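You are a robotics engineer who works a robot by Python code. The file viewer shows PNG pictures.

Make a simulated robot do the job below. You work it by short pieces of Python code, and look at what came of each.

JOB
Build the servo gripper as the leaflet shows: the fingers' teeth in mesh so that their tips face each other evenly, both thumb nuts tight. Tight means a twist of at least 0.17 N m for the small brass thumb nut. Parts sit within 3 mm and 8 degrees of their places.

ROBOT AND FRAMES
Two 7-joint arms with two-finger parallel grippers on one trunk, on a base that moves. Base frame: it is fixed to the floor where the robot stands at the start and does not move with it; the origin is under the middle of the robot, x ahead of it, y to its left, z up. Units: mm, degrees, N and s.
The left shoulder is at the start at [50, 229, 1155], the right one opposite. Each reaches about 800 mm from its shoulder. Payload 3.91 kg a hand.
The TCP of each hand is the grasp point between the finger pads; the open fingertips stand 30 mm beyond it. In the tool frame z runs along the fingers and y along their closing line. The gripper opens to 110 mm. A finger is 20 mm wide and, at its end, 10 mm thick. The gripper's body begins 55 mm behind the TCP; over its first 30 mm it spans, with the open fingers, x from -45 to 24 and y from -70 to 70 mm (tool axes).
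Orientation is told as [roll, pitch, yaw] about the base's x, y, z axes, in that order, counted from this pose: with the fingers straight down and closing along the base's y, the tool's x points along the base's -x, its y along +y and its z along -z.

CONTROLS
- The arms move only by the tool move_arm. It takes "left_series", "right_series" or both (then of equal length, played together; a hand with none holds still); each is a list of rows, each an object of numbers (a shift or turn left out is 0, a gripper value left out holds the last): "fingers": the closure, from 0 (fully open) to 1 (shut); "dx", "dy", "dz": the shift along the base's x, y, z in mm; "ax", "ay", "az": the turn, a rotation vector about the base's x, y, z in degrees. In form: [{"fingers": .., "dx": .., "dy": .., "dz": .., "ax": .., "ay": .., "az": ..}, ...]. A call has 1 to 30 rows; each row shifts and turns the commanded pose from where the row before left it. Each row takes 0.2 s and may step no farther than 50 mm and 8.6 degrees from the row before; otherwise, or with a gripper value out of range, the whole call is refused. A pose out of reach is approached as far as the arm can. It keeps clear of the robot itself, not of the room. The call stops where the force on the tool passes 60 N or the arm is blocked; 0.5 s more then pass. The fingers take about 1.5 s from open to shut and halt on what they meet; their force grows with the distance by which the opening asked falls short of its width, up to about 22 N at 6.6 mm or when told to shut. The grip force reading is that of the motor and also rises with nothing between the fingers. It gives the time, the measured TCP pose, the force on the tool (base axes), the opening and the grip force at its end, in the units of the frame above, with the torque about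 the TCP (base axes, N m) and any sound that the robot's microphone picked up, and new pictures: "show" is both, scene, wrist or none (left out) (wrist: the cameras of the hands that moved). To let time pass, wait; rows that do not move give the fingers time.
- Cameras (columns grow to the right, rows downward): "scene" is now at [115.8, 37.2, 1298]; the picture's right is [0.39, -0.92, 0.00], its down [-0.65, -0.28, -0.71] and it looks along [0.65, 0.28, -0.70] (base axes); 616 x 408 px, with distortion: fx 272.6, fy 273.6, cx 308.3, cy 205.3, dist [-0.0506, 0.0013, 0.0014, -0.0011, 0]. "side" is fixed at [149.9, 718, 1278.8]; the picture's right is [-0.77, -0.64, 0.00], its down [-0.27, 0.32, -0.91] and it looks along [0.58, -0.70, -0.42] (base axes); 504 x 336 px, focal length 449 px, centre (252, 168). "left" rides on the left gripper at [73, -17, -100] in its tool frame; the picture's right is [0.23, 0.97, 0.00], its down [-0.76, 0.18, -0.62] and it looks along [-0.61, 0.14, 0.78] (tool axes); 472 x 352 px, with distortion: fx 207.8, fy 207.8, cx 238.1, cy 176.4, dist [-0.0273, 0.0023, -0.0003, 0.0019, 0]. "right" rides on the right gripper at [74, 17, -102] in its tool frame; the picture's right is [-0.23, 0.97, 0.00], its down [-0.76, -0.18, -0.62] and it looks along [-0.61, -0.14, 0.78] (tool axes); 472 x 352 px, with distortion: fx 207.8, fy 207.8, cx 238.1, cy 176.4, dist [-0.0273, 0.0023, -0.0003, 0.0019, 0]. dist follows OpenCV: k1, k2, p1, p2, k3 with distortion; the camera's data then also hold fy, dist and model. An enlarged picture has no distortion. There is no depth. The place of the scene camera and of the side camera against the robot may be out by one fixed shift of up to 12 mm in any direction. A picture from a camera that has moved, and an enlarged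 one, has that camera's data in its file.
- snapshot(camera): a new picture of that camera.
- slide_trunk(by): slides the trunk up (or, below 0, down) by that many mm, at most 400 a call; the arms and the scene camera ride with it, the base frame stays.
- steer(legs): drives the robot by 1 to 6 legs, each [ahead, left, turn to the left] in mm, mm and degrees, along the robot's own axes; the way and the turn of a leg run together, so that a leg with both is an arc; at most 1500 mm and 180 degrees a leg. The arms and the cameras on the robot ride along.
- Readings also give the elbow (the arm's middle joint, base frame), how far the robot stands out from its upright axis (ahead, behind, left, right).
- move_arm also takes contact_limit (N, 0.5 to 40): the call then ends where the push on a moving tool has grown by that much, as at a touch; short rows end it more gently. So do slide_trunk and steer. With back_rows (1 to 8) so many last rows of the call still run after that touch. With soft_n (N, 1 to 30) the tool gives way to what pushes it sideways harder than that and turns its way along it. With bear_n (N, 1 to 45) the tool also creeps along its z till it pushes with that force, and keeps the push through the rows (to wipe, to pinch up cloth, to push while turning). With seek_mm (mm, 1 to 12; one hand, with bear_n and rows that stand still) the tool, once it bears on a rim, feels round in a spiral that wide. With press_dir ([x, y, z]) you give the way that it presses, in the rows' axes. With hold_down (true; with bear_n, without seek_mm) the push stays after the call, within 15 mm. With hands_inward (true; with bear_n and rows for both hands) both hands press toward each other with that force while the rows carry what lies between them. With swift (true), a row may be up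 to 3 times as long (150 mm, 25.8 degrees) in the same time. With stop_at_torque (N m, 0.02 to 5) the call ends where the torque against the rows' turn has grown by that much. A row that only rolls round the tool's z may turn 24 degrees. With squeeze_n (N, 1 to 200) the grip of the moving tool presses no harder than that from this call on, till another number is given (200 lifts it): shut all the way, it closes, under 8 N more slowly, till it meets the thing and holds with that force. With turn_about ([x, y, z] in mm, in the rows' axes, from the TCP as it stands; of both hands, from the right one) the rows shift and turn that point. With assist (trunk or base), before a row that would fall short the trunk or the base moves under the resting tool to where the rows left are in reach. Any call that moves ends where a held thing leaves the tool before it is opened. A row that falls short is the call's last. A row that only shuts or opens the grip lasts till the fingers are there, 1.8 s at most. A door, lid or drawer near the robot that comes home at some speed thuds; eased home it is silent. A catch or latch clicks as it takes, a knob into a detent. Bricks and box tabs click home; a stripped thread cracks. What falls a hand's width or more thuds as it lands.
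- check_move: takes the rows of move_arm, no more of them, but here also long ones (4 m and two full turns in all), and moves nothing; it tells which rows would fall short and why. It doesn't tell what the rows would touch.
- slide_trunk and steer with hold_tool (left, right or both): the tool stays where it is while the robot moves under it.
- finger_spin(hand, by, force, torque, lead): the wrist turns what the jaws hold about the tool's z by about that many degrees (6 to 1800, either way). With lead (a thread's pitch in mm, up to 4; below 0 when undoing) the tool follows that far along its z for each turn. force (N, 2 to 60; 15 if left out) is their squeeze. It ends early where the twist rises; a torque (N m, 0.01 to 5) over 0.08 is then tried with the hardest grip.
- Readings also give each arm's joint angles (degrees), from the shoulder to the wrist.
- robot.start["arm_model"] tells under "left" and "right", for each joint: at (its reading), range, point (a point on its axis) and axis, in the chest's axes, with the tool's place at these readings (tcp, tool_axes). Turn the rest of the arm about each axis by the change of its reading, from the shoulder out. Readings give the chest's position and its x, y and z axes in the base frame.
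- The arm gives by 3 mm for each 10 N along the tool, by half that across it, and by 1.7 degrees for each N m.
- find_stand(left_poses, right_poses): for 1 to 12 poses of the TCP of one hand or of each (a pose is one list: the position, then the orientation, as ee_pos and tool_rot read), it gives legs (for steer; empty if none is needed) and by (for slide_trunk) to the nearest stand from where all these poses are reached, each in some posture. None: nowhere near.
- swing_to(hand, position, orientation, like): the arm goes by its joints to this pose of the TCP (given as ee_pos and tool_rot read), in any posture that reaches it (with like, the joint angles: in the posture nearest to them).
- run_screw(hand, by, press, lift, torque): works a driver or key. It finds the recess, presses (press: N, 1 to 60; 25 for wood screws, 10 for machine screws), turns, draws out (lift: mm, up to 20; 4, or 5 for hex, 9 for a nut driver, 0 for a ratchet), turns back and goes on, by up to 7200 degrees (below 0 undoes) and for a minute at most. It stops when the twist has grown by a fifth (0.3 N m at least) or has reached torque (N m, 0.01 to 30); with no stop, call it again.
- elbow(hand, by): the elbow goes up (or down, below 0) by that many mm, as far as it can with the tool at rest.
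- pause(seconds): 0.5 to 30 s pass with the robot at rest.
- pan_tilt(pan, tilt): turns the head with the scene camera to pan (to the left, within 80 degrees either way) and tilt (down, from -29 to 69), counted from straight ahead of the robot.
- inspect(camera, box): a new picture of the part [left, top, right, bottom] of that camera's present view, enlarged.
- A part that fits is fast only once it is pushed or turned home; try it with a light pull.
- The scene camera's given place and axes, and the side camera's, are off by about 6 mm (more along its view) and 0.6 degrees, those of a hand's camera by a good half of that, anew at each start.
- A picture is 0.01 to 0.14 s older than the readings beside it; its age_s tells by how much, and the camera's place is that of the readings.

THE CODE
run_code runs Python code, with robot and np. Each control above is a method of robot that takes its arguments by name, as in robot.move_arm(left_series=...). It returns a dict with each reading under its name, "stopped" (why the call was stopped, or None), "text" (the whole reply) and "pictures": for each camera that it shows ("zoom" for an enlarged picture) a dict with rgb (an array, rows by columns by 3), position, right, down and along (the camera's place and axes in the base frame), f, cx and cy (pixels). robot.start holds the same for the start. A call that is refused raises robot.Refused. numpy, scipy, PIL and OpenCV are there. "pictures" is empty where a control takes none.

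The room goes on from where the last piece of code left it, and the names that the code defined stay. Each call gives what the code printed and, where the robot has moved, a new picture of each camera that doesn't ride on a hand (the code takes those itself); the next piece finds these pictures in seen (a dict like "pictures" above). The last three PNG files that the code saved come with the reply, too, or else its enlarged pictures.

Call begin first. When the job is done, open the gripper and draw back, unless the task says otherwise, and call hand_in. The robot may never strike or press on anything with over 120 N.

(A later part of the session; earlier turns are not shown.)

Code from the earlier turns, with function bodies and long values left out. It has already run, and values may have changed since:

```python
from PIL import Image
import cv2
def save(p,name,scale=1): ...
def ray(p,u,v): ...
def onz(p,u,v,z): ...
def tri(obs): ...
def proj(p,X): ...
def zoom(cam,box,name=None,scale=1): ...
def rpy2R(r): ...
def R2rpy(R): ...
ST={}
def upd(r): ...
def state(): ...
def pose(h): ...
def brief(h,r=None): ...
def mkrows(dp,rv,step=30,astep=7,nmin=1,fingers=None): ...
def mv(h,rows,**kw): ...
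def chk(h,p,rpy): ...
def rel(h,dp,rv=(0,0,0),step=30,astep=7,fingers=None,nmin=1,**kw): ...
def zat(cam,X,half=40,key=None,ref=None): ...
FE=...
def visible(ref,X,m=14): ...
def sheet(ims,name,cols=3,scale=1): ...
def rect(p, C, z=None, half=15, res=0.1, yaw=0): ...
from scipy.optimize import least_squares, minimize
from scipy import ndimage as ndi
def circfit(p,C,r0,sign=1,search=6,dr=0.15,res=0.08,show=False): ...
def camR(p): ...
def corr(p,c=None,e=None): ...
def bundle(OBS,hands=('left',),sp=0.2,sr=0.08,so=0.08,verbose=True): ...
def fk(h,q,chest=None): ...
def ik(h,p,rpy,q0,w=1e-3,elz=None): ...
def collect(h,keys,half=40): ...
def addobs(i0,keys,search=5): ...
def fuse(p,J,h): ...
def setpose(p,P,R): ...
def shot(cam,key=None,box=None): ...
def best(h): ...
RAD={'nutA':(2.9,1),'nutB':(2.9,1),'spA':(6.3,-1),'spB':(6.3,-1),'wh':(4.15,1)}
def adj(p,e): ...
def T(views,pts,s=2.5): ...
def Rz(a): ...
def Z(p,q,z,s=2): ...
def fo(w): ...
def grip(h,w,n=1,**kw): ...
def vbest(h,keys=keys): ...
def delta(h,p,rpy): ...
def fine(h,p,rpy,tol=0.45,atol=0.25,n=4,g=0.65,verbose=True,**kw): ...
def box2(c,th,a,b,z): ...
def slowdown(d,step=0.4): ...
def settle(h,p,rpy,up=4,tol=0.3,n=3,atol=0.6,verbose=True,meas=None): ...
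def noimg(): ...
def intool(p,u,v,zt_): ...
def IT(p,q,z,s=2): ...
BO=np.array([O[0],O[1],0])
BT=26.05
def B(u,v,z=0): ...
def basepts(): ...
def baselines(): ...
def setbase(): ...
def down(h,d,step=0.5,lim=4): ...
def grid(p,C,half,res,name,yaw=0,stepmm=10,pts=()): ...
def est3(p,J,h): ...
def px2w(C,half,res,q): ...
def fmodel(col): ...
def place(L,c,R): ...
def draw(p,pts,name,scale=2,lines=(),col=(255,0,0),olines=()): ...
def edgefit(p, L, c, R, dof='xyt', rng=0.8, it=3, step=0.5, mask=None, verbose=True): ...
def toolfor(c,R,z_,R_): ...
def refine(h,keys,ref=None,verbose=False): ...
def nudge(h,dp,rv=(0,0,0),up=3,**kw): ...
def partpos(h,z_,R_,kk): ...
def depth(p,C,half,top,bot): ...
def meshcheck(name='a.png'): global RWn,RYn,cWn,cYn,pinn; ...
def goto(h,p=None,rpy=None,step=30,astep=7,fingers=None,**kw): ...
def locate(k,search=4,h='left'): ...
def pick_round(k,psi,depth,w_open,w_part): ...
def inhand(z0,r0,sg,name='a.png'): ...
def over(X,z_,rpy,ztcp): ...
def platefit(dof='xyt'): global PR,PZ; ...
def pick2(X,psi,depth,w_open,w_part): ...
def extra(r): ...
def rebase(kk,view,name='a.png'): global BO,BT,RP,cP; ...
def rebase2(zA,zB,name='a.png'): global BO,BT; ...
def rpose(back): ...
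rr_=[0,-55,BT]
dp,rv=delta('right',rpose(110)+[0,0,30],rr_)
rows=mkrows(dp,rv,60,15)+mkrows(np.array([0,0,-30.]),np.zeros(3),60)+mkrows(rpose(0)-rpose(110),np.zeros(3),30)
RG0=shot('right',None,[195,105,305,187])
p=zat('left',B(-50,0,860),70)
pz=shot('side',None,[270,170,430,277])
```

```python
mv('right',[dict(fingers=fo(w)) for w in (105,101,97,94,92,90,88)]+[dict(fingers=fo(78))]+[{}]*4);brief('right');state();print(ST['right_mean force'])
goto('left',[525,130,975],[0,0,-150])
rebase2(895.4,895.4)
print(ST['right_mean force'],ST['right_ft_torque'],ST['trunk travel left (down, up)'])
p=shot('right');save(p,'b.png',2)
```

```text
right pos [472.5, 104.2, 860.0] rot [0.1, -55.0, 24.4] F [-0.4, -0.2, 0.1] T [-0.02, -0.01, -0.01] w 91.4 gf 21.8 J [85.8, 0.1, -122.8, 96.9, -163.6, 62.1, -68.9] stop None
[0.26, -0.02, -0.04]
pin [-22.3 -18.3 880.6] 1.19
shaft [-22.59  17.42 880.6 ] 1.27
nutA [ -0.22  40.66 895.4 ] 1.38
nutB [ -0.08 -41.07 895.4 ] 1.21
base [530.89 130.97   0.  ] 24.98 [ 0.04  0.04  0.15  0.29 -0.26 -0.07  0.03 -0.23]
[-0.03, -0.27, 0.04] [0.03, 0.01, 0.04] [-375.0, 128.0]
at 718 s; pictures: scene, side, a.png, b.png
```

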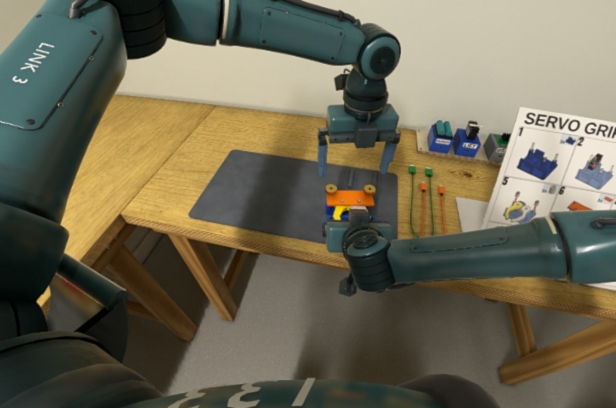

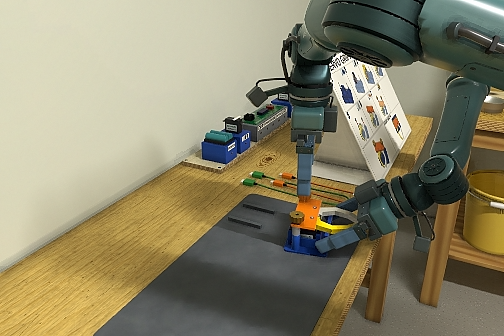

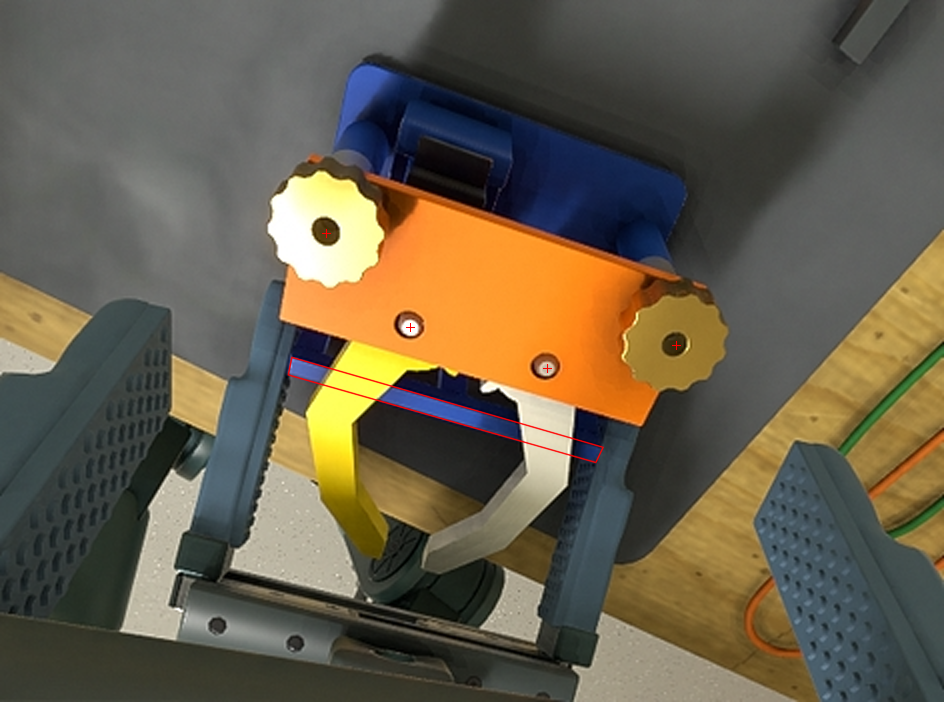

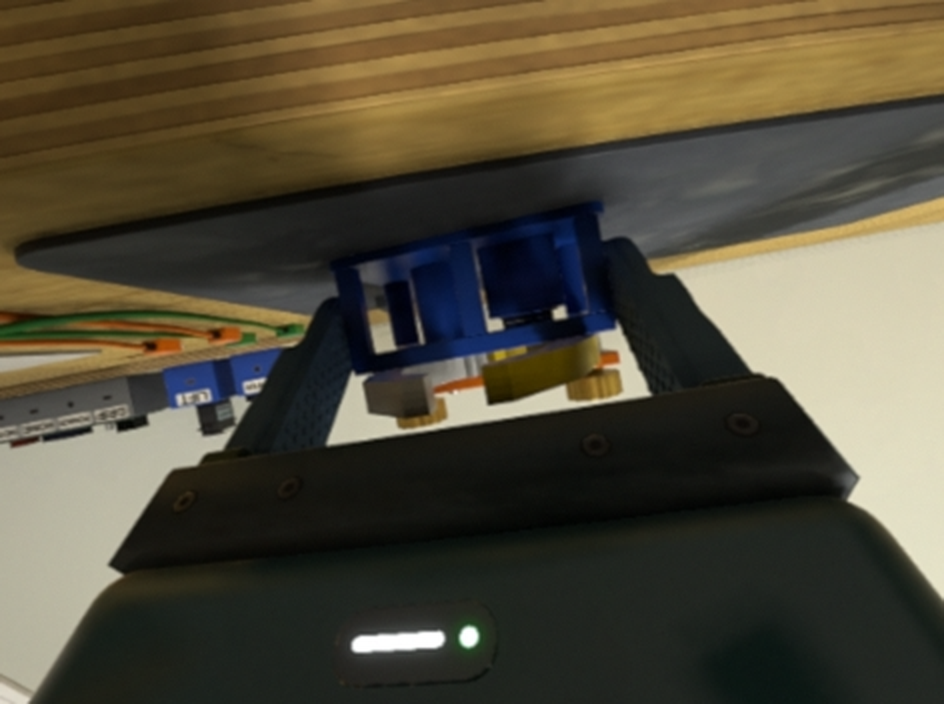

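```python
def onnut(v,ztop,psi=-170,kk=('pin','shaft')):
    X=B(0,v,ztop)
    goto('left',[X[0],X[1],950],[0,0,psi],fingers=fo(37),step=15)
    d=delta('left',[X[0],X[1],ztop+23],None)[0];rel('left',d,step=2,contact_limit=3)
    FE['nt']=X;RAD['nt']=(2.95,1)
    settle('left',[X[0],X[1],ztop+19.8],[0,0,psi],n=2,tol=0.45,meas=lambda:vbest('left',list(kk)+['nt']),atol=0.45);brief('left');print(ST['left_elbow'])
FE['pin']=B(-22,-17.9,880.6);FE['shaft']=B(-21.95,18,880.6)
onnut(41,895.4)
r=upd(robot.finger_spin(hand='left',by=1200,force=15,lead=0.8,torque=0.25));extra(r);brief('left');brief('right');print(ST['left_elbow'])
state();p=zat('left',B(-10,20,879),100);draw(p,[B(0,41,893),FE['pin'],FE['shaft']],'a.png',2,baselines()[:1])
```

```text
err [ 1.   -0.52 -2.99] [-0.16  0.01 -0.04]
  err [ 0.47  0.06 -0.25] [-0.14  0.04 -0.05]
  err [-0.49 -0.37  0.44] [-0.16  0.03 -0.13]
left pos [514.0, 168.9, 915.6] rot [-0.2, 0.0, -169.9] F [-0.2, 0.0, 0.4] T [0.02, -0.02, 0.01] w 37.6 gf 0.0 J [104.3, 30.5, -120.4, 86.9, 104.4, -68.3, -119.6] stop None
[317.4, 373.2, 1214.4]
stopped: it turns too hard, or the strokes slip, at about 0.17 N m | fingers rolled: 805.0; strokes: 7; stopped: it turns too hard, or the strokes slip, at about 0.17 N m | 
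left pos [513.1, 169.2, 914.5] rot [0.4, 0.5, -86.6] F [0.7, 0.0, -0.8] T [0.0, 0.0, 0.02] w 37.1 gf 0.1 J [65.8, 31.6, -63.2, 87.2, 67.9, -101.8, -38.1] stop it turns too hard, or the strokes slip, at about 0.17 N m
right pos [472.5, 104.2, 860.0] rot [0.1, -55.0, 24.4] F [0.7, 0.0, 0.2] T [-0.02, -0.01, -0.02] w 91.4 gf 21.7 J [87.0, 0.4, -122.2, 98.0, -162.4, 62.4, -69.5] stop it turns too hard, or the strokes slip, at about 0.17 N m
[303.4, 376.1, 1049.9]
at 793 s; pictures: scene, side, a.png
```

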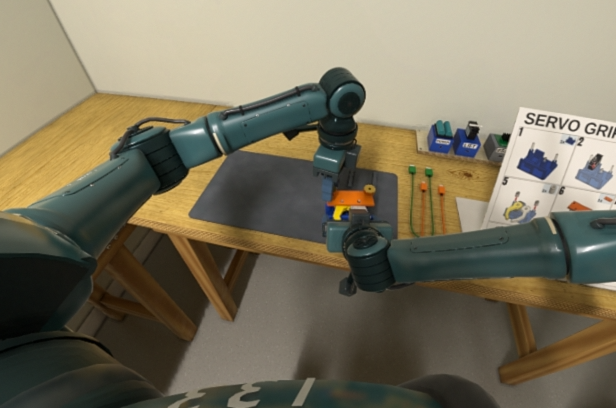

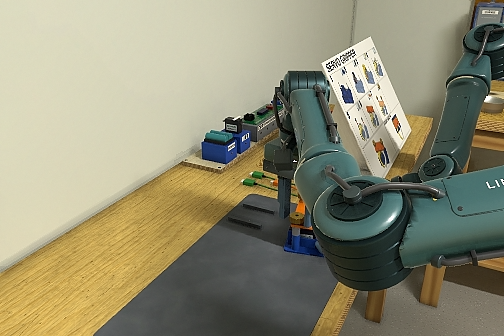

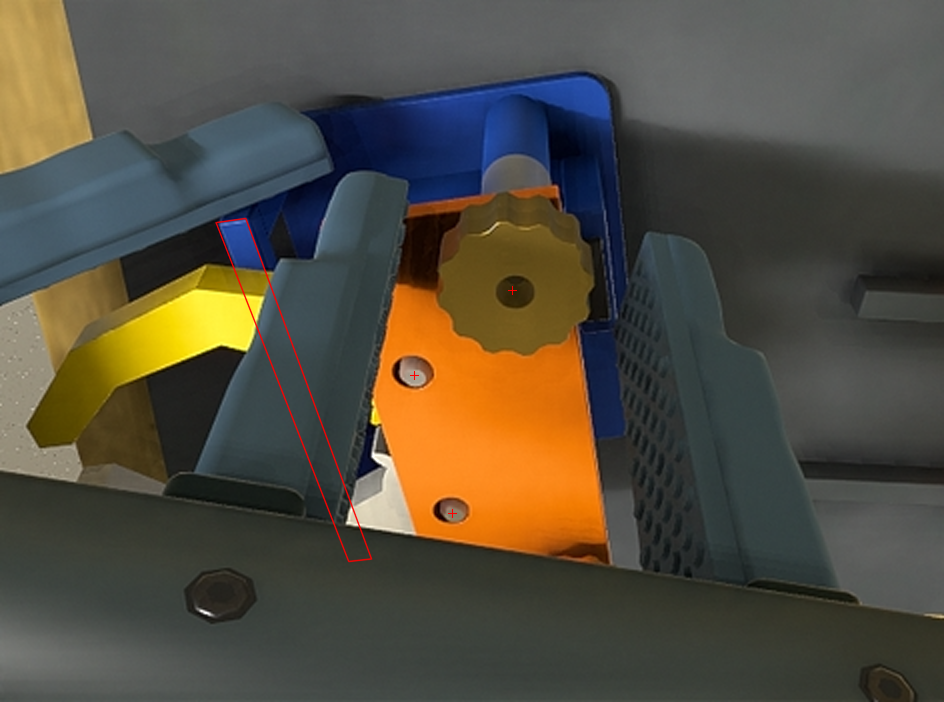

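```python
rel('left',[0,0,25],step=3,contact_limit=3)
r=upd(robot.elbow(hand='left',by=120));state();print(ST['left_elbow'],ST['right_mean force'])
def lobemodel():
    L=[]
    for k in range(12):
        for a,r in [(-2.5,12.0),(2.5,12.0),(8,11.3),(15,11.0),(22,11.3)]:
            t=np.radians(30*k+a);L.append([r*np.cos(t),r*np.sin(t),0])
    return [np.array(L+L[:1])]
NM=lobemodel()
def lobes(v,ztop,name=None,p=None):
    X0=B(0,v,ztop);z=p or zat('left',X0,40)
    X,r,sc,im=circfit(z,X0,2.95,0,search=2,dr=0.05,res=0.05)
    img=cv2.GaussianBlur(np.log(z['rgb'].astype(np.float32)+20),(0,0),0.8);G=np.sqrt(sum(cv2.Sobel(img[...,c],cv2.CV_32F,1,0)**2+cv2.Sobel(img[...,c],cv2.CV_32F,0,1)**2 for c in range(3)))
    S=np.concatenate([np.linspace(a,b,4,endpoint=False) for a,b in zip(NM[0][:-1],NM[0][1:])]);best_=(-1,)
    for ph in np.arange(0,30,0.5):
        for s in (0.97,0.985,1,1.015):
            uv=proj(z,S*s@Rz(ph).T+X);q=np.minimum(ndi.map_coordinates(G,[uv[:,1],uv[:,0]],order=1),1.0).mean()
            if q>best_[0]: best_=(q,ph,s)
    im=draw(z,[X],name,1.3,olines=[NM[0]*best_[2]@Rz(best_[1]).T+X])
    return X,best_[1],best_[2],im
X,ph,s,im=lobes(41,893.3,'a.png');print(Rz(-BT)@(X-BO),ph,s,ST['left_tool_rot'])
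pz=shot('side',None,[270,195,354,251]);save(pz,'c.png',1.8)
```

```text
[312.8, 388.3, 1182.9] [0.82, 0.08, 0.33]
[  0.73545439  41.05614526 893.3       ] 25.0 1.015 [0.4, 0.5, -86.6]
at 797 s; pictures: scene, side, a.png, c.png
```

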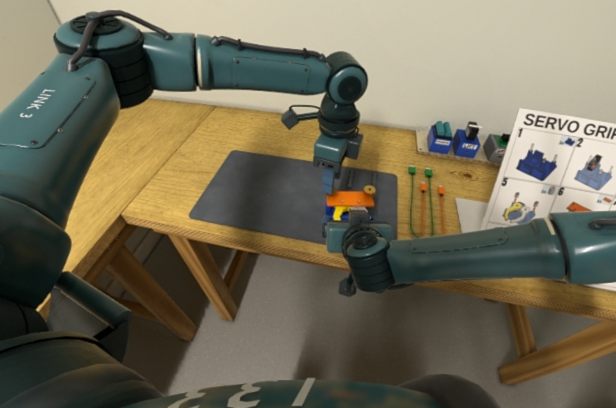

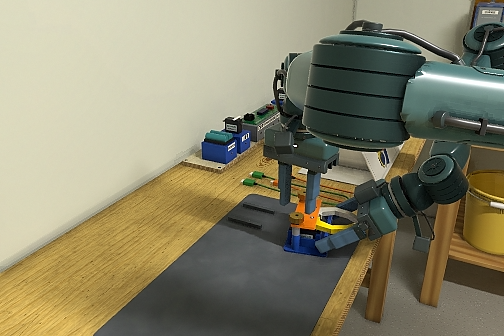

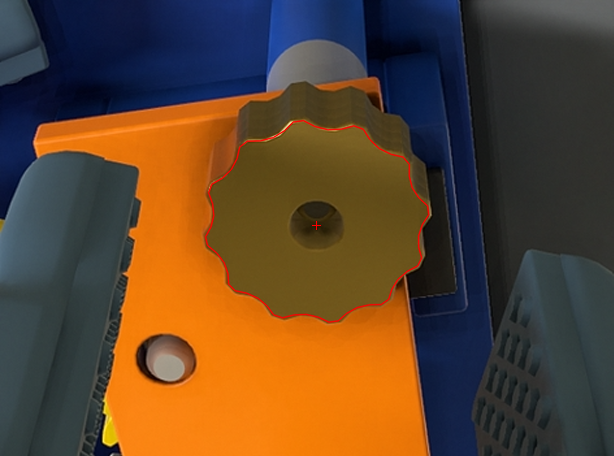

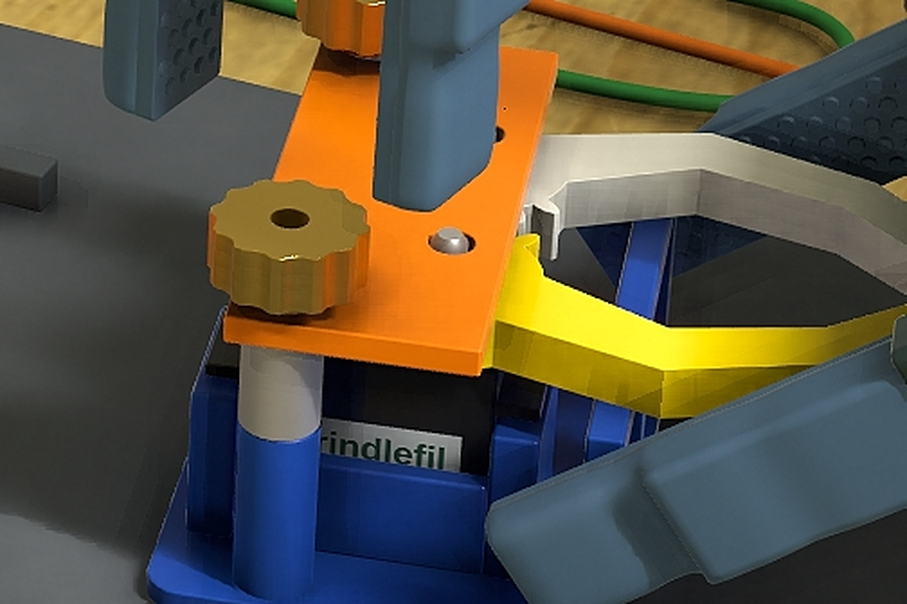

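```python
def tq(n=5):
    a=[]
    for i in range(n): state();a.append(np.r_[ST['left_ft_torque'],ST['left_mean force'],ST['right_ft_torque'],ST['right_mean force']])
    return np.mean(a,0)
def gripnut(X,psi):
    goto('left',[X[0],X[1],938],[0,0,psi],fingers=fo(36),step=10)
    d=delta('left',[X[0],X[1],916],None)[0];rel('left',d,step=2,contact_limit=3)
    FE['nt']=X;RAD['nt']=(2.95,0)
    settle('left',[X[0],X[1],912.8],[0,0,psi],n=2,tol=0.4,atol=0.45)
    t0=tq(8);print('zero',t0.round(3))
    mv('left',[dict(fingers=fo(w)) for w in (31,28,26,24,22)]+[dict(fingers=1.0)]+[{}]*3,squeeze_n=200);brief('left')
    print('gripped',(tq(4)-t0).round(2));return t0
def turnsteps(v,t0,n,step,lim):
    for i in range(n):
        mv('left',[dict(az=-step/2)]*2+[{}]*2);t=tq(5)-t0
        X,ph,s,im=lobes(v,893.3)
        print(i,'yaw',ST['left_tool_rot'][2],'nut',ph,'Tz %.3f'%t[2],'Txy',t[:2].round(2),'F',t[3:6].round(1),'R Tz %.2f'%t[8],'RF',t[9:].round(1),'w',ST['left_grip_width'],ST['left_grip_force'])
        if abs(t[2])>lim: break
    Image.fromarray(im).save('a.png')
t0=gripnut(X,-80)
turnsteps(41,t0,10,2,0.24)
```

```text
err [-0.17 -0.44 -4.18] [ 0.02 -0.33 -0.2 ]
  err [-0.08  0.43  0.46] [ 0.   -0.25 -0.16]
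  err [ 0.05  0.23 -0.29] [ 0.01 -0.27 -0.17]
zero [-0.003  0.004 -0.016 -0.024  0.039 -0.045 -0.014  0.005 -0.005  0.156 -0.009  0.27 ]
left pos [513.3, 168.3, 913.8] rot [0.0, 0.0, -79.9] F [-0.5, 0.1, 0.0] T [-0.03, 0.08, -0.04] w 23.1 gf 21.9 J [93.9, 34.0, -105.3, 86.9, 94.0, -77.2, -27.9] stop None
gripped [-0.03  0.09  0.01  0.13  0.15  0.04  0.01  0.01  0.02 -0.15 -0.02 -0.16]
0 yaw -81.8 nut 23.5 Tz 0.052 Txy [0. 0.] F [-0.1 -0.5  0.1] R Tz -0.03 RF [-0.2  0.2 -0.2] w 23.1 21.9
1 yaw -83.7 nut 23.0 Tz 0.074 Txy [-0.01  0.  ] F [ 0.1 -0.   2.6] R Tz -0.05 RF [-0.2  0.7 -0.2] w 23.1 21.9
2 yaw -85.9 nut 22.0 Tz 0.072 Txy [ 0.   -0.01] F [ 0.1 -0.  -0. ] R Tz -0.05 RF [-0.4  0.1 -0.3] w 23.1 22.0
3 yaw -88.0 nut 20.5 Tz 0.070 Txy [0.01 0.01] F [-0.   0.   2.6] R Tz -0.04 RF [-0.1  0.1 -0.1] w 23.1 22.1
4 yaw -89.8 nut 19.0 Tz 0.070 Txy [-0.02 -0.01] F [ 0.2 -0.1  0. ] R Tz -0.05 RF [-0.2  0.2 -0.4] w 23.1 22.0
5 yaw -91.9 nut 17.0 Tz 0.058 Txy [ 0.02 -0.01] F [ 0.1 -0.2  0.2] R Tz -0.06 RF [-0.3  0.2 -0.2] w 23.1 22.0
6 yaw -93.8 nut 15.5 Tz 0.080 Txy [-0.02  0.02] F [-2.2 -1.1 -0. ] R Tz -0.11 RF [ 0.7  1.1 -0.2] w 23.1 21.7
7 yaw -95.9 nut 13.0 Tz 0.098 Txy [0.   0.01] F [-0.5  0.   2.6] R Tz -0.11 RF [ 0.8  0.7 -0.2] w 23.1 22.1
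8 yaw -97.7 nut 11.5 Tz 0.084 Txy [-0.01  0.01] F [-0.1 -0.2 -0. ] R Tz -0.07 RF [ 0.4  0.5 -0.2] w 23.1 21.7
9 yaw -99.9 nut 9.5 Tz 0.062 Txy [-0.02  0.01] F [-0.3 -0.1  2.6] R Tz -0.09 RF [ 0.7  0.3 -0.3] w 23.1 22.0
at 850 s; pictures: scene, side, a.png
```

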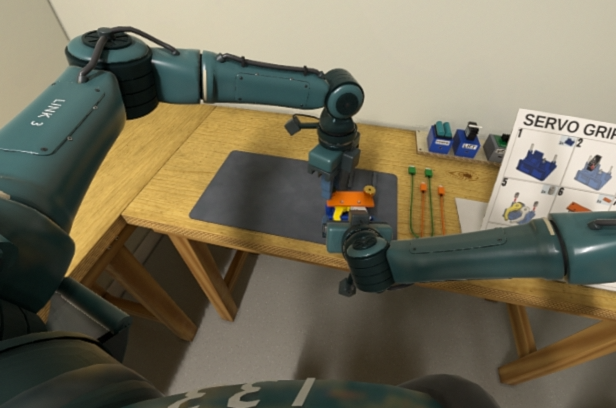

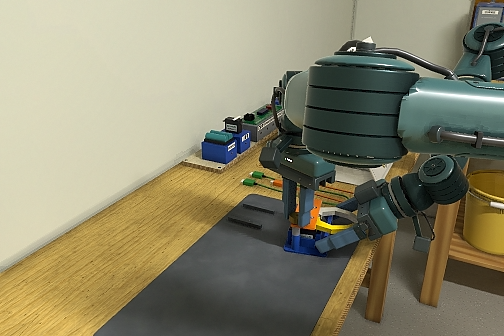

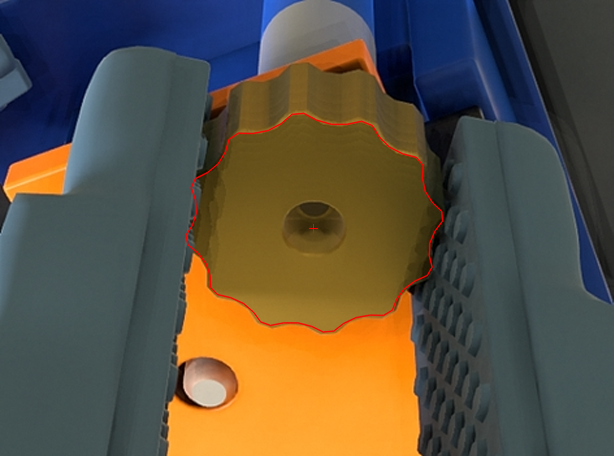

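```python
def turnsteps(v,t0,n,step,lim):
    for i in range(n):
        r=mv('left',[dict(az=-step/3)]*3,stop_at_torque=0.28);ti=ST['left_ft_torque'][2]-t0[2];st=r['stopped'];snd=r['text'].split('clock')[0]+r['text'].split('head pan')[1].split('\n',1)[-1][:80]
        t=tq(4)-t0
        X,ph,s,im=lobes(v,893.3)
        print(i,'yaw',ST['left_tool_rot'][2],'nut',ph,'Ti %.2f Tz %.3f'%(ti,t[2]),'F',t[3:6].round(1),'R Tz %.2f'%t[8],'RF',t[9:].round(1),'w',ST['left_grip_width'],st,snd if 'tilt' not in snd else '')
        if abs(t[2])>lim or st: break
    Image.fromarray(im).save('a.png')
turnsteps(41,t0,12,5,0.22)
```

```text
0 yaw -104.8 nut 4.5 Ti 0.20 Tz 0.081 F [-0.   0.2  2.8] R Tz -0.10 RF [ 0.4  0.3 -0.1] w 23.1 None 
1 yaw -109.8 nut 0.0 Ti 0.18 Tz 0.084 F [ 0.  -0.1  0.2] R Tz -0.13 RF [-0.   0.2 -0.1] w 23.1 None 
2 yaw -114.8 nut 27.0 Ti 0.19 Tz 0.076 F [ 0.2 -0.3  0.1] R Tz -0.09 RF [-0.   0.3 -0.4] w 23.3 None 
3 yaw -119.8 nut 25.5 Ti 0.18 Tz 0.101 F [-0.2 -0.2 -0. ] R Tz -0.06 RF [-0.2  0.3 -0.4] w 22.9 None 
4 yaw -124.7 nut 25.0 Ti 0.13 Tz 0.071 F [ 0.  -0.1  0.2] R Tz -0.09 RF [ 0.1 -0.1 -0.2] w 22.9 None 
5 yaw -129.7 nut 24.0 Ti 0.19 Tz 0.086 F [ 0.1 -0.1  0.2] R Tz -0.07 RF [ 0.1  0.1 -0.4] w 22.9 None 
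6 yaw -134.9 nut 23.0 Ti 0.21 Tz 0.074 F [ 0.1 -0.2  0.2] R Tz -0.07 RF [-0.1  0.4 -0. ] w 23.0 None 
7 yaw -140.0 nut 20.0 Ti 0.12 Tz 0.081 F [ 0.2  0.1 -0.1] R Tz -0.05 RF [-0.2  0.1 -0. ] w 23.0 None 
8 yaw -145.0 nut 16.0 Ti 0.21 Tz 0.094 F [1.3 0.5 0.1] R Tz -0.02 RF [-0.8 -0.3  0.1] w 23.2 None 
9 yaw -150.0 nut 11.0 Ti 0.21 Tz 0.096 F [ 0.2 -0.3  0.2] R Tz -0.10 RF [-0.5  0.3 -0.2] w 23.2 None 
10 yaw -154.8 nut 7.0 Ti 0.20 Tz 0.091 F [1.2 0.3 0.1] R Tz -0.01 RF [-1.   0.1 -0.2] w 23.3 None 
11 yaw -159.9 nut 4.5 Ti 0.18 Tz 0.079 F [ 0.1 -0.2 -0.1] R Tz -0.09 RF [-0.8  0.4 -0.1] w 23.3 None
at 888 s; pictures: scene, side, a.png
```

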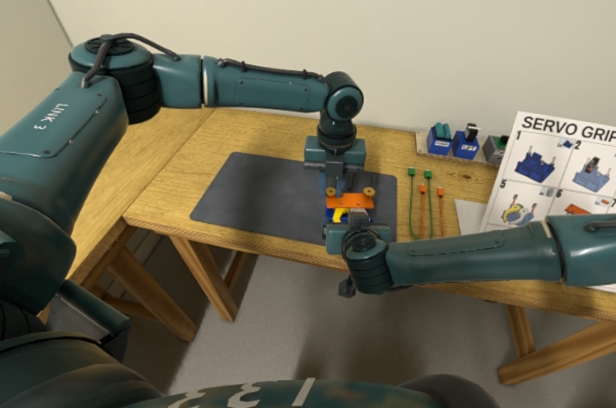

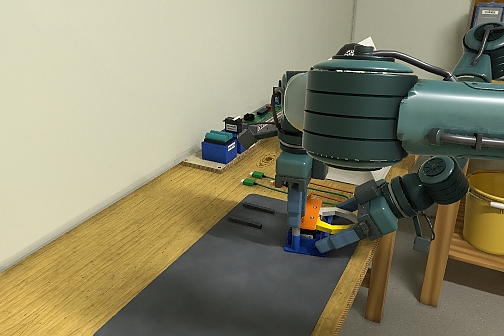

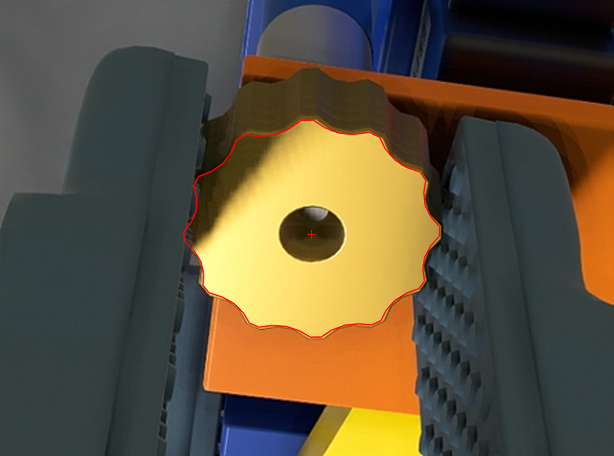

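```python
def relangle(v):
    ref=shot('left');X,ph,s,im=lobes(v,893.3)
    k='shaft' if v>0 else 'pin';out=None
    if visible(ref,FE[k]):
        z=zat('left',FE[k],40,ref=ref);Y,r,sc,_=circfit(z,FE[k],1.95,0,search=2,dr=0.05,res=0.05)
        d=Y-X;out=round(np.degrees(np.arctan2(d[1],d[0]))-np.degrees(np.arctan2(-23*np.sign(v),-22))+0,1)%360
    return X,ph,out,im
grip('left',36);mv('left',[{}]*2)
goto('left',None,[0,0,-70]);X,ph,ba,im=relangle(41);print('nut',ph,'base',ba,Rz(-BT)@(X-BO))
psi=-70+((ph+15-(-70+90))+15)%30-15;print(psi)
t0=gripnut(X,psi)
log=[]
for i in range(9):
    r=mv('left',[dict(az=-10/3)]*3,stop_at_torque=0.3);ti=ST['left_ft_torque'][2]-t0[2];tr=ST['right_ft_torque'][2]
    X,ph,s,im=lobes(41,893.3);print(ST['left_tool_rot'][2],'nut',ph,'Ti %.2f'%ti,'R',tr,ST['right_contact_force'],'w',ST['left_grip_width'],r['stopped'])
    if r['stopped']: break
ser=[]
for i in range(8): state();ser.append(round(ST['left_ft_torque'][2]-t0[2],2))
print(ser)
X,ph,ba,im=relangle(41);print('nut',ph,'base',ba);Image.fromarray(im).save('a.png')
```

```text
nut 4.5 base 26.1 [  0.84585923  40.07099654 893.3       ]
-70.5
  err [-0.26 -0.91 -3.98] [ 0.23  0.01 -0.32]
  err [0.22 0.97 0.67] [ 0.21 -0.03 -0.3 ]
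  err [-0.19  0.41 -0.39] [ 0.18  0.03 -0.32]
zero [-0.001 -0.001 -0.017 -0.036 -0.05  -0.057  0.001  0.018 -0.014  0.176 -0.1    0.052]
left pos [514.5, 167.8, 913.2] rot [0.0, -0.2, -70.2] F [-1.0, 0.0, 0.4] T [0.03, -0.01, 0.01] w 23.4 gf 22.3 J [90.0, 34.3, -100.8, 86.3, 90.9, -79.0, -18.3] stop None
gripped [ 0.01 -0.01  0.02 -0.04  0.01  0.01 -0.02 -0.02  0.01  0.03  0.19  0.04]
-80.0 nut 2.0 Ti 0.13 R -0.07 [0.2, -0.2, -0.1] w 23.4 None
-89.9 nut 2.0 Ti 0.17 R -0.06 [1.6, 0.0, 1.3] w 23.1 None
-100.3 nut 1.5 Ti 0.15 R -0.17 [0.8, 0.9, 1.0] w 23.1 None
-110.2 nut 0.5 Ti 0.13 R -0.18 [1.3, 0.9, 0.5] w 23.1 None
-119.9 nut 28.5 Ti 0.19 R -0.22 [1.7, 0.9, 0.8] w 23.2 None
-130.3 nut 29.0 Ti 0.09 R -0.19 [1.8, 0.3, 1.2] w 23.1 None
-139.9 nut 28.5 Ti 0.17 R -0.21 [1.4, 1.1, 1.2] w 23.0 None
-150.0 nut 28.5 Ti 0.16 R -0.19 [2.3, -0.8, 0.1] w 23.0 None
-159.9 nut 27.5 Ti 0.20 R -0.23 [1.1, -0.5, -0.3] w 23.1 None
[np.float64(0.09), np.float64(0.08), np.float64(0.07), np.float64(0.1), np.float64(0.06), np.float64(0.08), np.float64(0.07), np.float64(0.1)]
nut 27.5 base 20.6
at 925 s; pictures: scene, side, a.png
```

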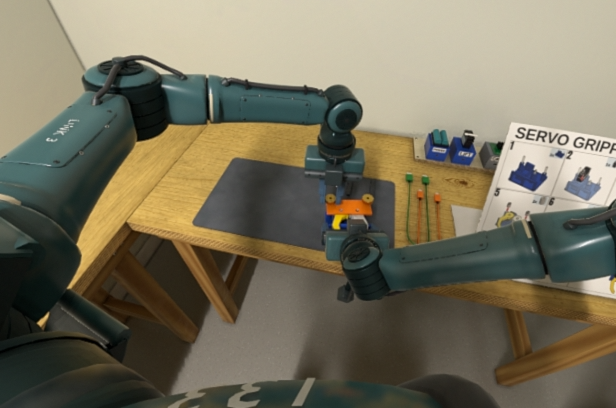

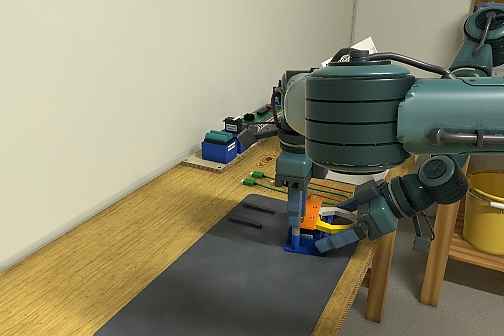

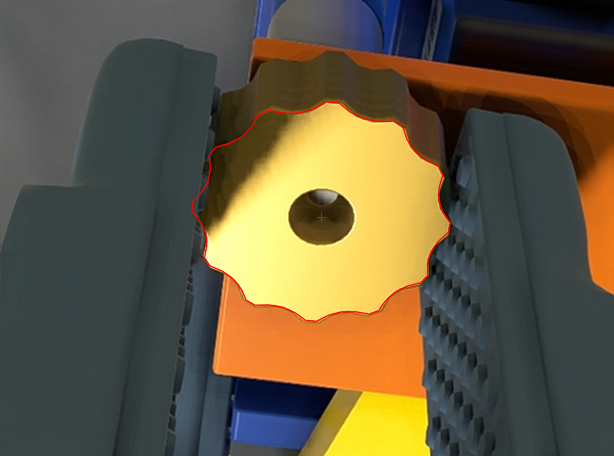

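```python
grip('left',37);mv('left',[{}]*2);print(ST['trunk travel left (down, up)']);brief('right')
rel('left',[0,0,25],step=3,contact_limit=3)
goto('left',[525,130,975],[0,0,-150],fingers=0,step=15)
def rebase2(zA,zB,name='a.png',search=4.5):
    global BO,BT
    ref=shot('left');obs=[]
    for k,x,rad in [('pin',(-22.0,-17.9,880.6),RAD['pin']),('shaft',(-21.95,18.0,880.6),RAD['shaft']),('nutA',(0,41,zA),(2.95,1)),('nutB',(0,-41,zB),(2.95,1))]:
        X0=B(*x)
        if not visible(ref,X0): continue
        z=zat('left',X0,40,ref=ref);X,r,sc,im=circfit(z,X0,*rad,search=search,dr=0.05,res=0.06);print(k,(Rz(-BT)@(X-BO)).round(2),round(sc,2))
        if sc>0.7: obs.append((np.array(x),X));FE[k]=X
    s=least_squares(lambda q:np.concatenate([(Rz(q[2])@x+[q[0],q[1],0]-X)[:2] for x,X in obs]),[BO[0],BO[1],BT],loss='soft_l1',f_scale=0.3)
    BO=np.array([s.x[0],s.x[1],0]);BT=s.x[2];print('base',BO.round(2),round(BT,2),s.fun.round(2))
    p=zat('left',B(-25,0,878),110);draw(p,[B(0,41,zA),B(0,-41,zB),B(-22,18,880.6),B(-22,-18,880.6)],name,2,baselines()[:1])
rebase2(893.6,895.4);brief('right');print(ST['right_mean force'],ST['trunk travel left (down, up)'])
pz=shot('side',None,[270,180,390,260]);save(pz,'c.png',2)
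```

```text
[-399.0, 104.0]
right pos [472.1, 104.4, 859.5] rot [0.1, -55.1, 24.3] F [0.7, -0.3, 0.5] T [-0.02, 0.0, -0.07] w 91.4 gf 22.0 J [87.4, -3.6, -128.7, 94.5, -164.0, 60.1, -62.1] stop None
pin [-21.55 -17.38 880.6 ] 1.27
shaft [-21.64  18.29 880.6 ] 1.34
nutA [  0.8   41.29 893.6 ] 1.3
nutB [  0.44 -40.14 895.4 ] 1.26
base [531.13 131.58   0.  ] 24.84 [-0.01 -0.02  0.11  0.28 -0.27  0.05  0.11 -0.4 ]
right pos [472.0, 104.9, 859.5] rot [0.1, -55.1, 24.4] F [-0.5, 0.3, 1.0] T [0.01, 0.02, -0.02] w 91.4 gf 22.1 J [88.2, -4.7, -130.3, 94.1, -163.8, 59.5, -60.3] stop None
[0.11, -0.17, 0.26] [-403.0, 100.0]
at 930 s; pictures: scene, side, a.png, c.png
```

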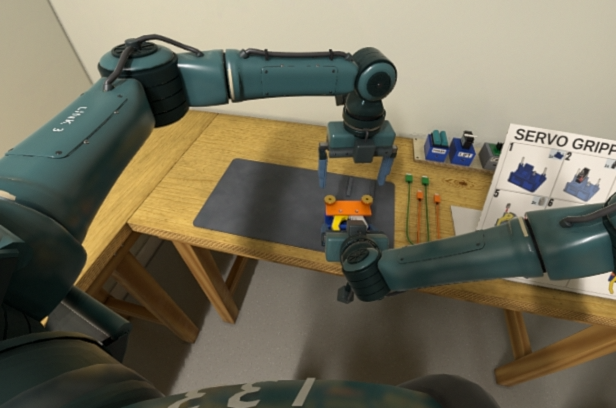

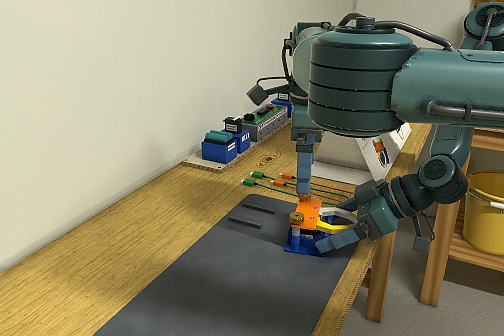

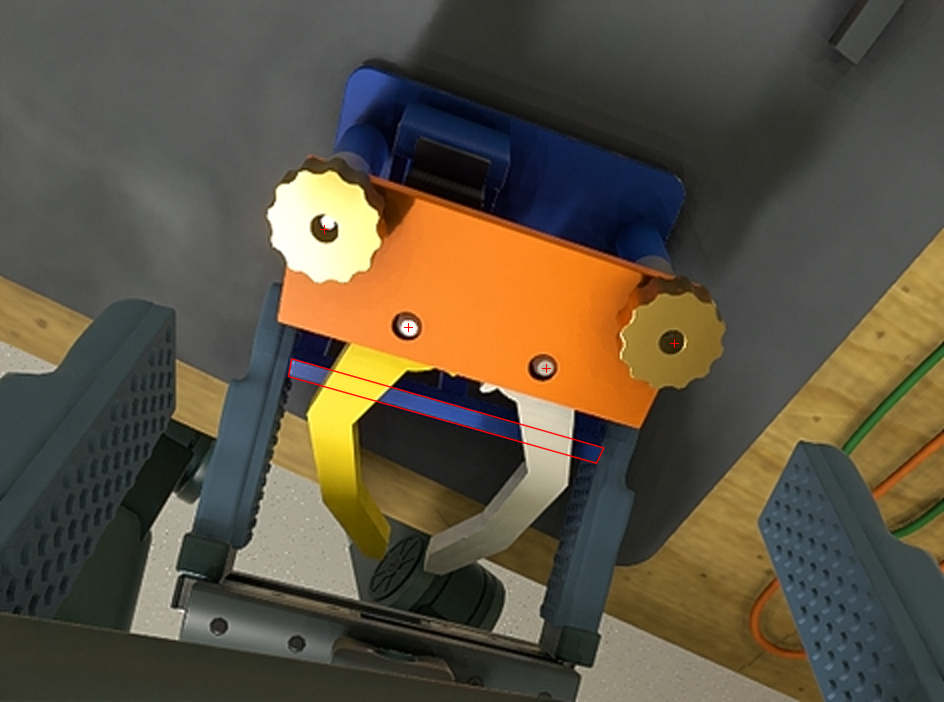

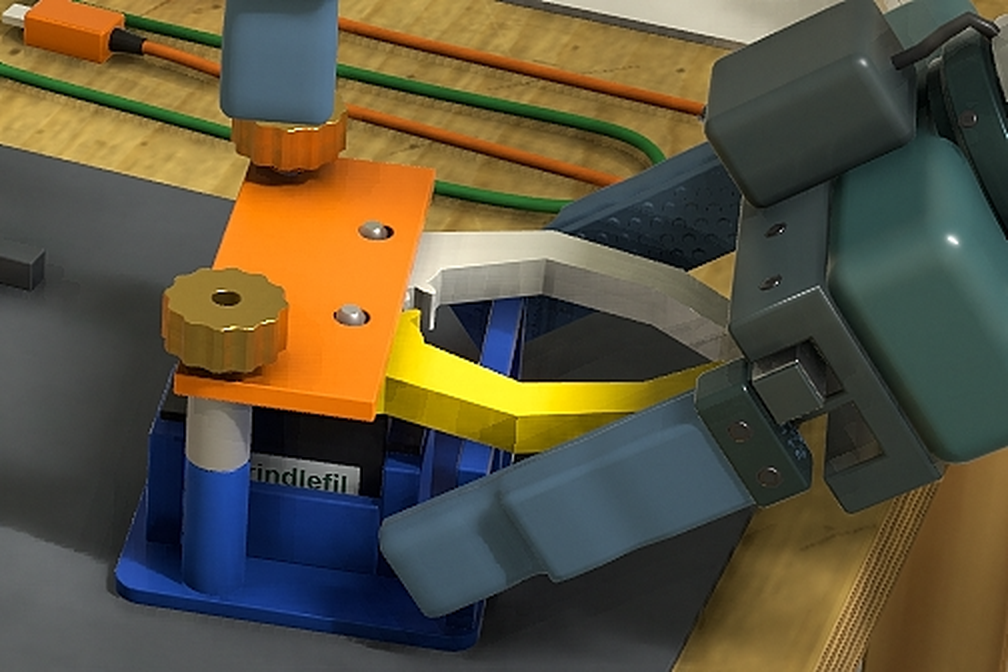

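```python
FE['pin']=B(-22,-17.9,880.6);FE['shaft']=B(-21.95,18,880.6)
r=upd(robot.elbow(hand='left',by=50));print(ST['left_elbow'])
onnut(-41,895.4)
r=upd(robot.finger_spin(hand='left',by=1200,force=22,lead=0.8,torque=0.25));extra(r);brief('left');brief('right');print(ST['left_elbow'],ST['trunk travel left (down, up)'])
state();p=zat('left',B(-10,-20,879),100);draw(p,[B(0,-41,893.5),FE['pin'],FE['shaft']],'a.png',2,baselines()[:1])
```

```text
[333.5, 351.8, 1229.0]
  err [-1.29 -1.   -3.54] [ 0.27  0.01 -0.3 ]
  err [-1.08  0.16  0.6 ] [ 0.29  0.01 -0.31]
  err [-0.47  0.12 -0.47] [ 0.26  0.03 -0.33]
left pos [548.2, 94.5, 917.3] rot [0.3, -0.1, -169.6] F [-0.4, -0.1, 0.7] T [-0.04, 0.0, -0.01] w 36.6 gf 0.2 J [93.7, 17.9, -109.7, 70.9, 99.9, -73.6, -118.7] stop None
[351.5, 305.9, 1185.8]
stopped: it turns too hard, or the strokes slip, at about 0.19 N m | fingers rolled: 830.0; strokes: 7; stopped: it turns too hard, or the strokes slip, at about 0.19 N m | 
left pos [548.0, 93.7, 912.9] rot [0.0, -0.9, -126.0] F [0.1, 0.1, 0.0] T [-0.01, -0.02, 0.01] w 36.2 gf 0.1 J [66.3, 16.1, -62.5, 70.3, 62.2, -100.0, -79.8] stop it turns too hard, or the strokes slip, at about 0.19 N m
right pos [472.0, 104.6, 859.5] rot [0.1, -55.0, 24.4] F [0.4, 1.1, 0.0] T [-0.03, 0.01, 0.02] w 91.4 gf 22.0 J [89.9, -4.2, -129.5, 95.7, -162.5, 59.7, -60.9] stop it turns too hard, or the strokes slip, at about 0.19 N m
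[332.2, 298.6, 1061.3] [-393.0, 110.0]
at 1007 s; pictures: scene, side, a.png
```

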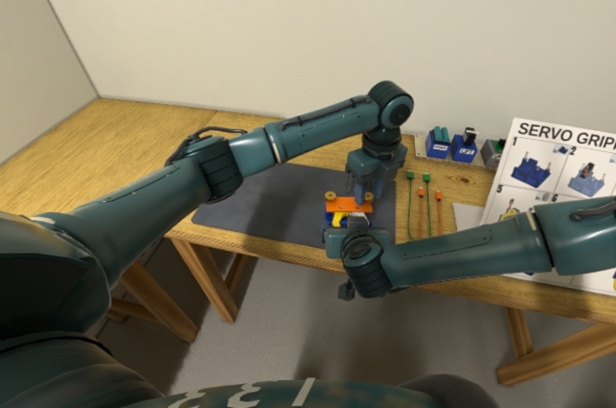

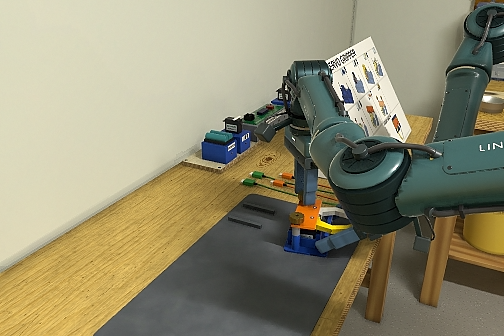

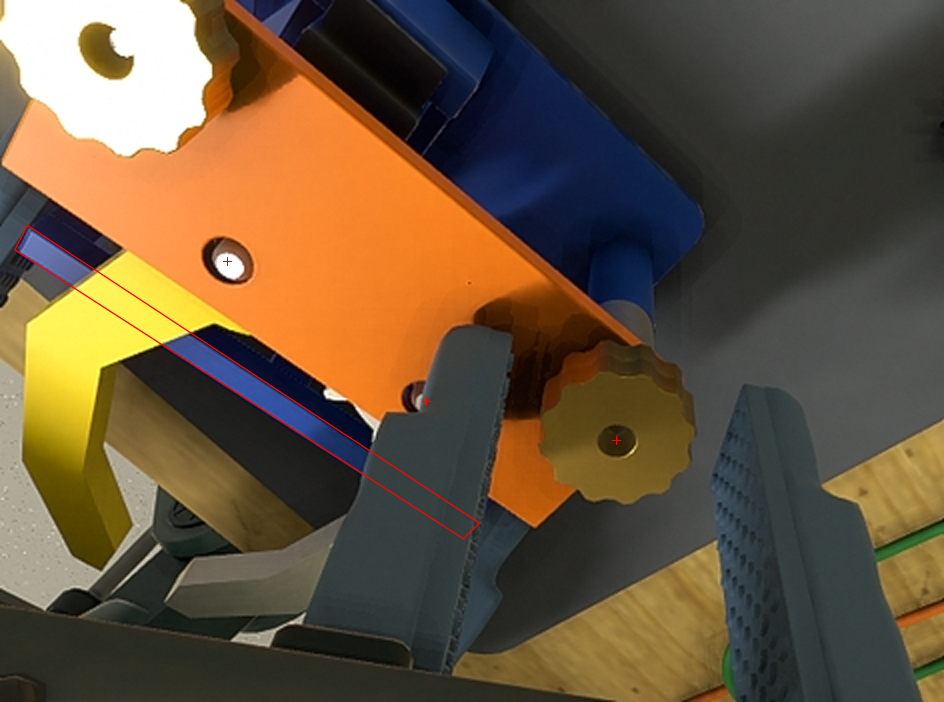

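```python
rel('left',[0,0,25],step=3,contact_limit=3)
r=upd(robot.elbow(hand='left',by=130));state()
goto('left',None,[0,0,-70])
X,ph,s,im=lobes(-41,893.5);print('nut',ph,s,Rz(-BT)@(X-BO))
psi=-70+((ph+15-(-70+90))+15)%30-15;print(psi)
t0=gripnut(X,psi)
def steps(v,t0,n,step,sat=0.3):
    out=[]
    for i in range(n):
        r=mv('left',[dict(az=-step/3)]*3,stop_at_torque=sat);ti=ST['left_ft_torque'][2]-t0[2];tr=ST['right_ft_torque'][2]
        X,ph,s,im=lobes(v,893.5);out.append((ST['left_tool_rot'][2],ph,ti))
        print(ST['left_tool_rot'][2],'nut',ph,'rel',round((ph-ST['left_tool_rot'][2]-90)%30,1),'Ti %.2f'%ti,'F',ST['left_contact_force'],'R',tr,'w',ST['left_grip_width'],r['stopped'])
        if r['stopped']: break
    Image.fromarray(im).save('a.png');return out
o1=steps(-41,t0,18,5)
```

```text
nut 15.5 1.015 [ -0.15628577 -40.55393771 893.5       ]
-59.5
  err [-0.41  0.39 -2.4 ] [-0.08 -0.18  0.27]
  err [-0.14 -0.94 -0.57] [-0.05 -0.18  0.29]
  err [-0.71  0.36  1.06] [-0.09 -0.16  0.3 ]
zero [ 0.008  0.012  0.005  0.036  0.061  0.145  0.009 -0.005  0.002 -0.084 -0.009 -0.099]
left pos [549.3, 93.0, 912.0] rot [-0.3, 0.1, -59.9] F [-0.9, -0.5, -0.2] T [0.02, 0.02, 0.03] w 23.3 gf 22.2 J [85.2, 19.2, -97.1, 70.0, 88.9, -80.5, -8.6] stop None
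gripped [-0.01  0.01 -0.02 -0.49 -0.34 -0.24 -0.02  0.02  0.02  0.33  0.05  0.34]
-64.1 nut 14.5 rel 18.6 Ti 0.20 F [-0.7, -1.0, 0.4] R -0.01 w 23.3 None
-69.2 nut 10.5 rel 19.7 Ti 0.20 F [-0.2, -0.3, 0.1] R -0.07 w 23.3 None
-74.0 nut 7.0 rel 21.0 Ti 0.11 F [-0.2, 0.0, 0.3] R -0.07 w 23.3 None
-79.3 nut 5.5 rel 24.8 Ti 0.12 F [0.2, -0.3, -0.3] R -0.11 w 23.3 None
-84.3 nut 5.5 rel 29.8 Ti 0.14 F [0.4, 0.3, -0.2] R -0.08 w 23.3 None
-89.4 nut 5.0 rel 4.4 Ti 0.14 F [0.4, -0.2, -0.2] R -0.1 w 23.3 None
-94.3 nut 4.0 rel 8.3 Ti 0.21 F [-1.0, 0.3, 0.6] R -0.11 w 23.4 None
-99.4 nut 1.0 rel 10.4 Ti 0.20 F [-0.1, 0.3, -0.6] R -0.12 w 23.4 None
-104.4 nut 26.5 rel 10.9 Ti 0.18 F [-0.1, 0.5, 1.0] R -0.16 w 23.4 None
-109.3 nut 22.5 rel 11.8 Ti 0.20 F [0.1, 0.4, -0.4] R -0.12 w 23.4 None
-114.4 nut 20.0 rel 14.4 Ti 0.20 F [-0.2, -0.8, 0.9] R -0.24 w 23.5 None
-119.4 nut 19.0 rel 18.4 Ti 0.08 F [1.6, -0.3, -0.9] R -0.17 w 23.6 None
-124.8 nut 19.0 rel 23.8 Ti 0.12 F [0.4, -0.4, -0.2] R -0.13 w 23.4 None
-129.7 nut 19.5 rel 29.2 Ti 0.11 F [-0.6, 0.5, 0.6] R -0.13 w 23.1 None
-134.5 nut 18.5 rel 3.0 Ti 0.15 F [0.1, -0.1, -0.2] R -0.1 w 23.0 None
-139.3 nut 17.5 rel 6.8 Ti 0.15 F [2.8, -0.6, -0.6] R -0.17 w 23.0 None
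-144.6 nut 16.5 rel 11.1 Ti 0.12 F [1.1, 0.1, 0.6] R -0.15 w 23.0 None
-149.5 nut 16.5 rel 16.0 Ti 0.10 F [-0.4, 0.7, 0.0] R -0.14 w 23.0 None
at 1048 s; pictures: scene, side, a.png
```

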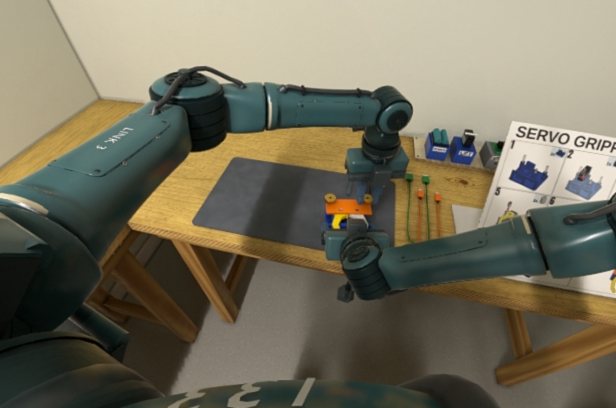

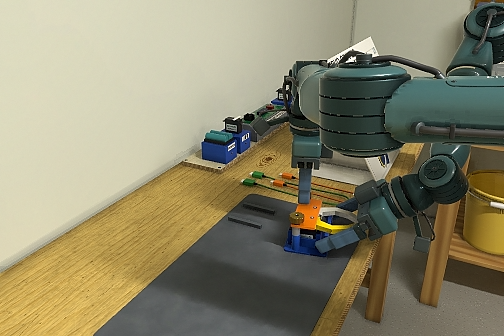

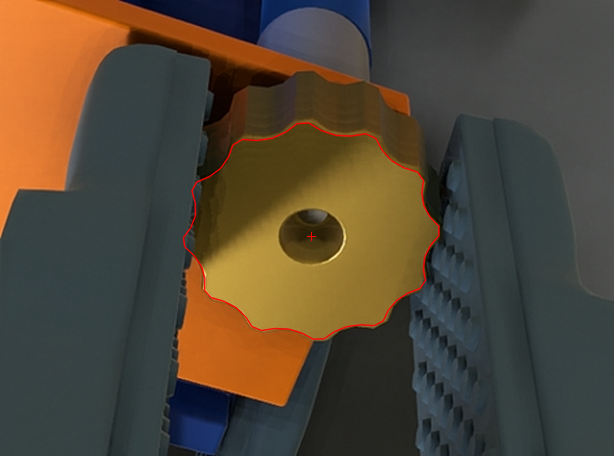

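```python
def stroke(v,psi,n=14,step=5,nrow=3,quiet=4):
    grip('left',36);mv('left',[{}]*2)
    goto('left',None,[0,0,psi],astep=8)
    X,ph,s,im=lobes(v,893.5)
    settle('left',[X[0],X[1],912.8],[0,0,psi],n=1,atol=0.7,verbose=False)
    t0=tq(6)
    mv('left',[dict(fingers=fo(w)) for w in (31,28,26,24,22)]+[dict(fingers=1.0)]+[{}]*2)
    ph0=lobes(v,893.5)[1];tot=0;q=0;rec=[]
    for i in range(n):
        r=mv('left',[dict(az=-step/nrow)]*nrow,stop_at_torque=0.3);ti=ST['left_ft_torque'][2]-t0[2]
        X,ph,s,im=lobes(v,893.5);d=(ph0-ph+10)%30-10;ph0=ph;tot+=d;rec.append((float(d),round(float(ti),2)))
        q=q+1 if d<1.2 else 0
        if r['stopped'] or q>=quiet+2 or ST['left_joint angles'][6]<-150: break
    fol=[t for d,t in rec if d>=0.5*step]
    print('psi',psi,'advance',tot,'follow Ti',round(float(np.mean(fol)),3) if fol else None,len(fol),r['stopped'],'zero',round(t0[2],3),'\n   ',rec)
    Image.fromarray(im).save('a.png');return tot
for psi in (-70,-78,-62):
    stroke(-41,psi)
print(ST['left_elbow'],ST['trunk travel left (down, up)']);brief('right')
```

```text
psi -70 advance 10.0 follow Ti None 0 None zero 0.003 
    [(1.5, 0.18), (1.5, 0.13), (0.5, 0.1), (0.0, 0.08), (0.0, 0.16), (1.0, 0.16), (1.5, 0.11), (-0.5, 0.12), (1.0, 0.13), (1.0, 0.23), (1.0, 0.21), (1.0, 0.14), (0.5, 0.13)]
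psi -78 advance 11.0 follow Ti None 0 None zero 0.0 
    [(2.0, 0.17), (1.5, 0.12), (0.5, 0.11), (0.0, 0.07), (0.0, 0.1), (1.5, 0.13), (0.5, 0.12), (0.5, 0.11), (0.5, 0.12), (0.5, 0.16), (1.0, 0.19), (2.0, 0.14), (0.5, 0.11), (0.0, 0.08)]
psi -62 advance 9.0 follow Ti None 0 None zero 0.002 
    [(1.0, 0.16), (1.0, 0.16), (1.0, 0.09), (0.0, 0.1), (0.5, 0.15), (1.5, 0.21), (0.5, 0.17), (1.0, 0.14), (-0.5, 0.1), (1.0, 0.09), (0.0, 0.15), (1.5, 0.19), (0.0, 0.12), (0.5, 0.09)]
[343.7, 310.0, 1133.8] [-404.0, 99.0]
right pos [472.2, 104.6, 859.5] rot [0.1, -55.0, 24.2] F [0.1, 0.6, 0.7] T [0.0, 0.05, -0.15] w 91.4 gf 21.6 J [88.4, -4.6, -130.1, 94.3, -163.5, 59.7, -60.3] stop None
at 1122 s; pictures: scene, side, a.png
```

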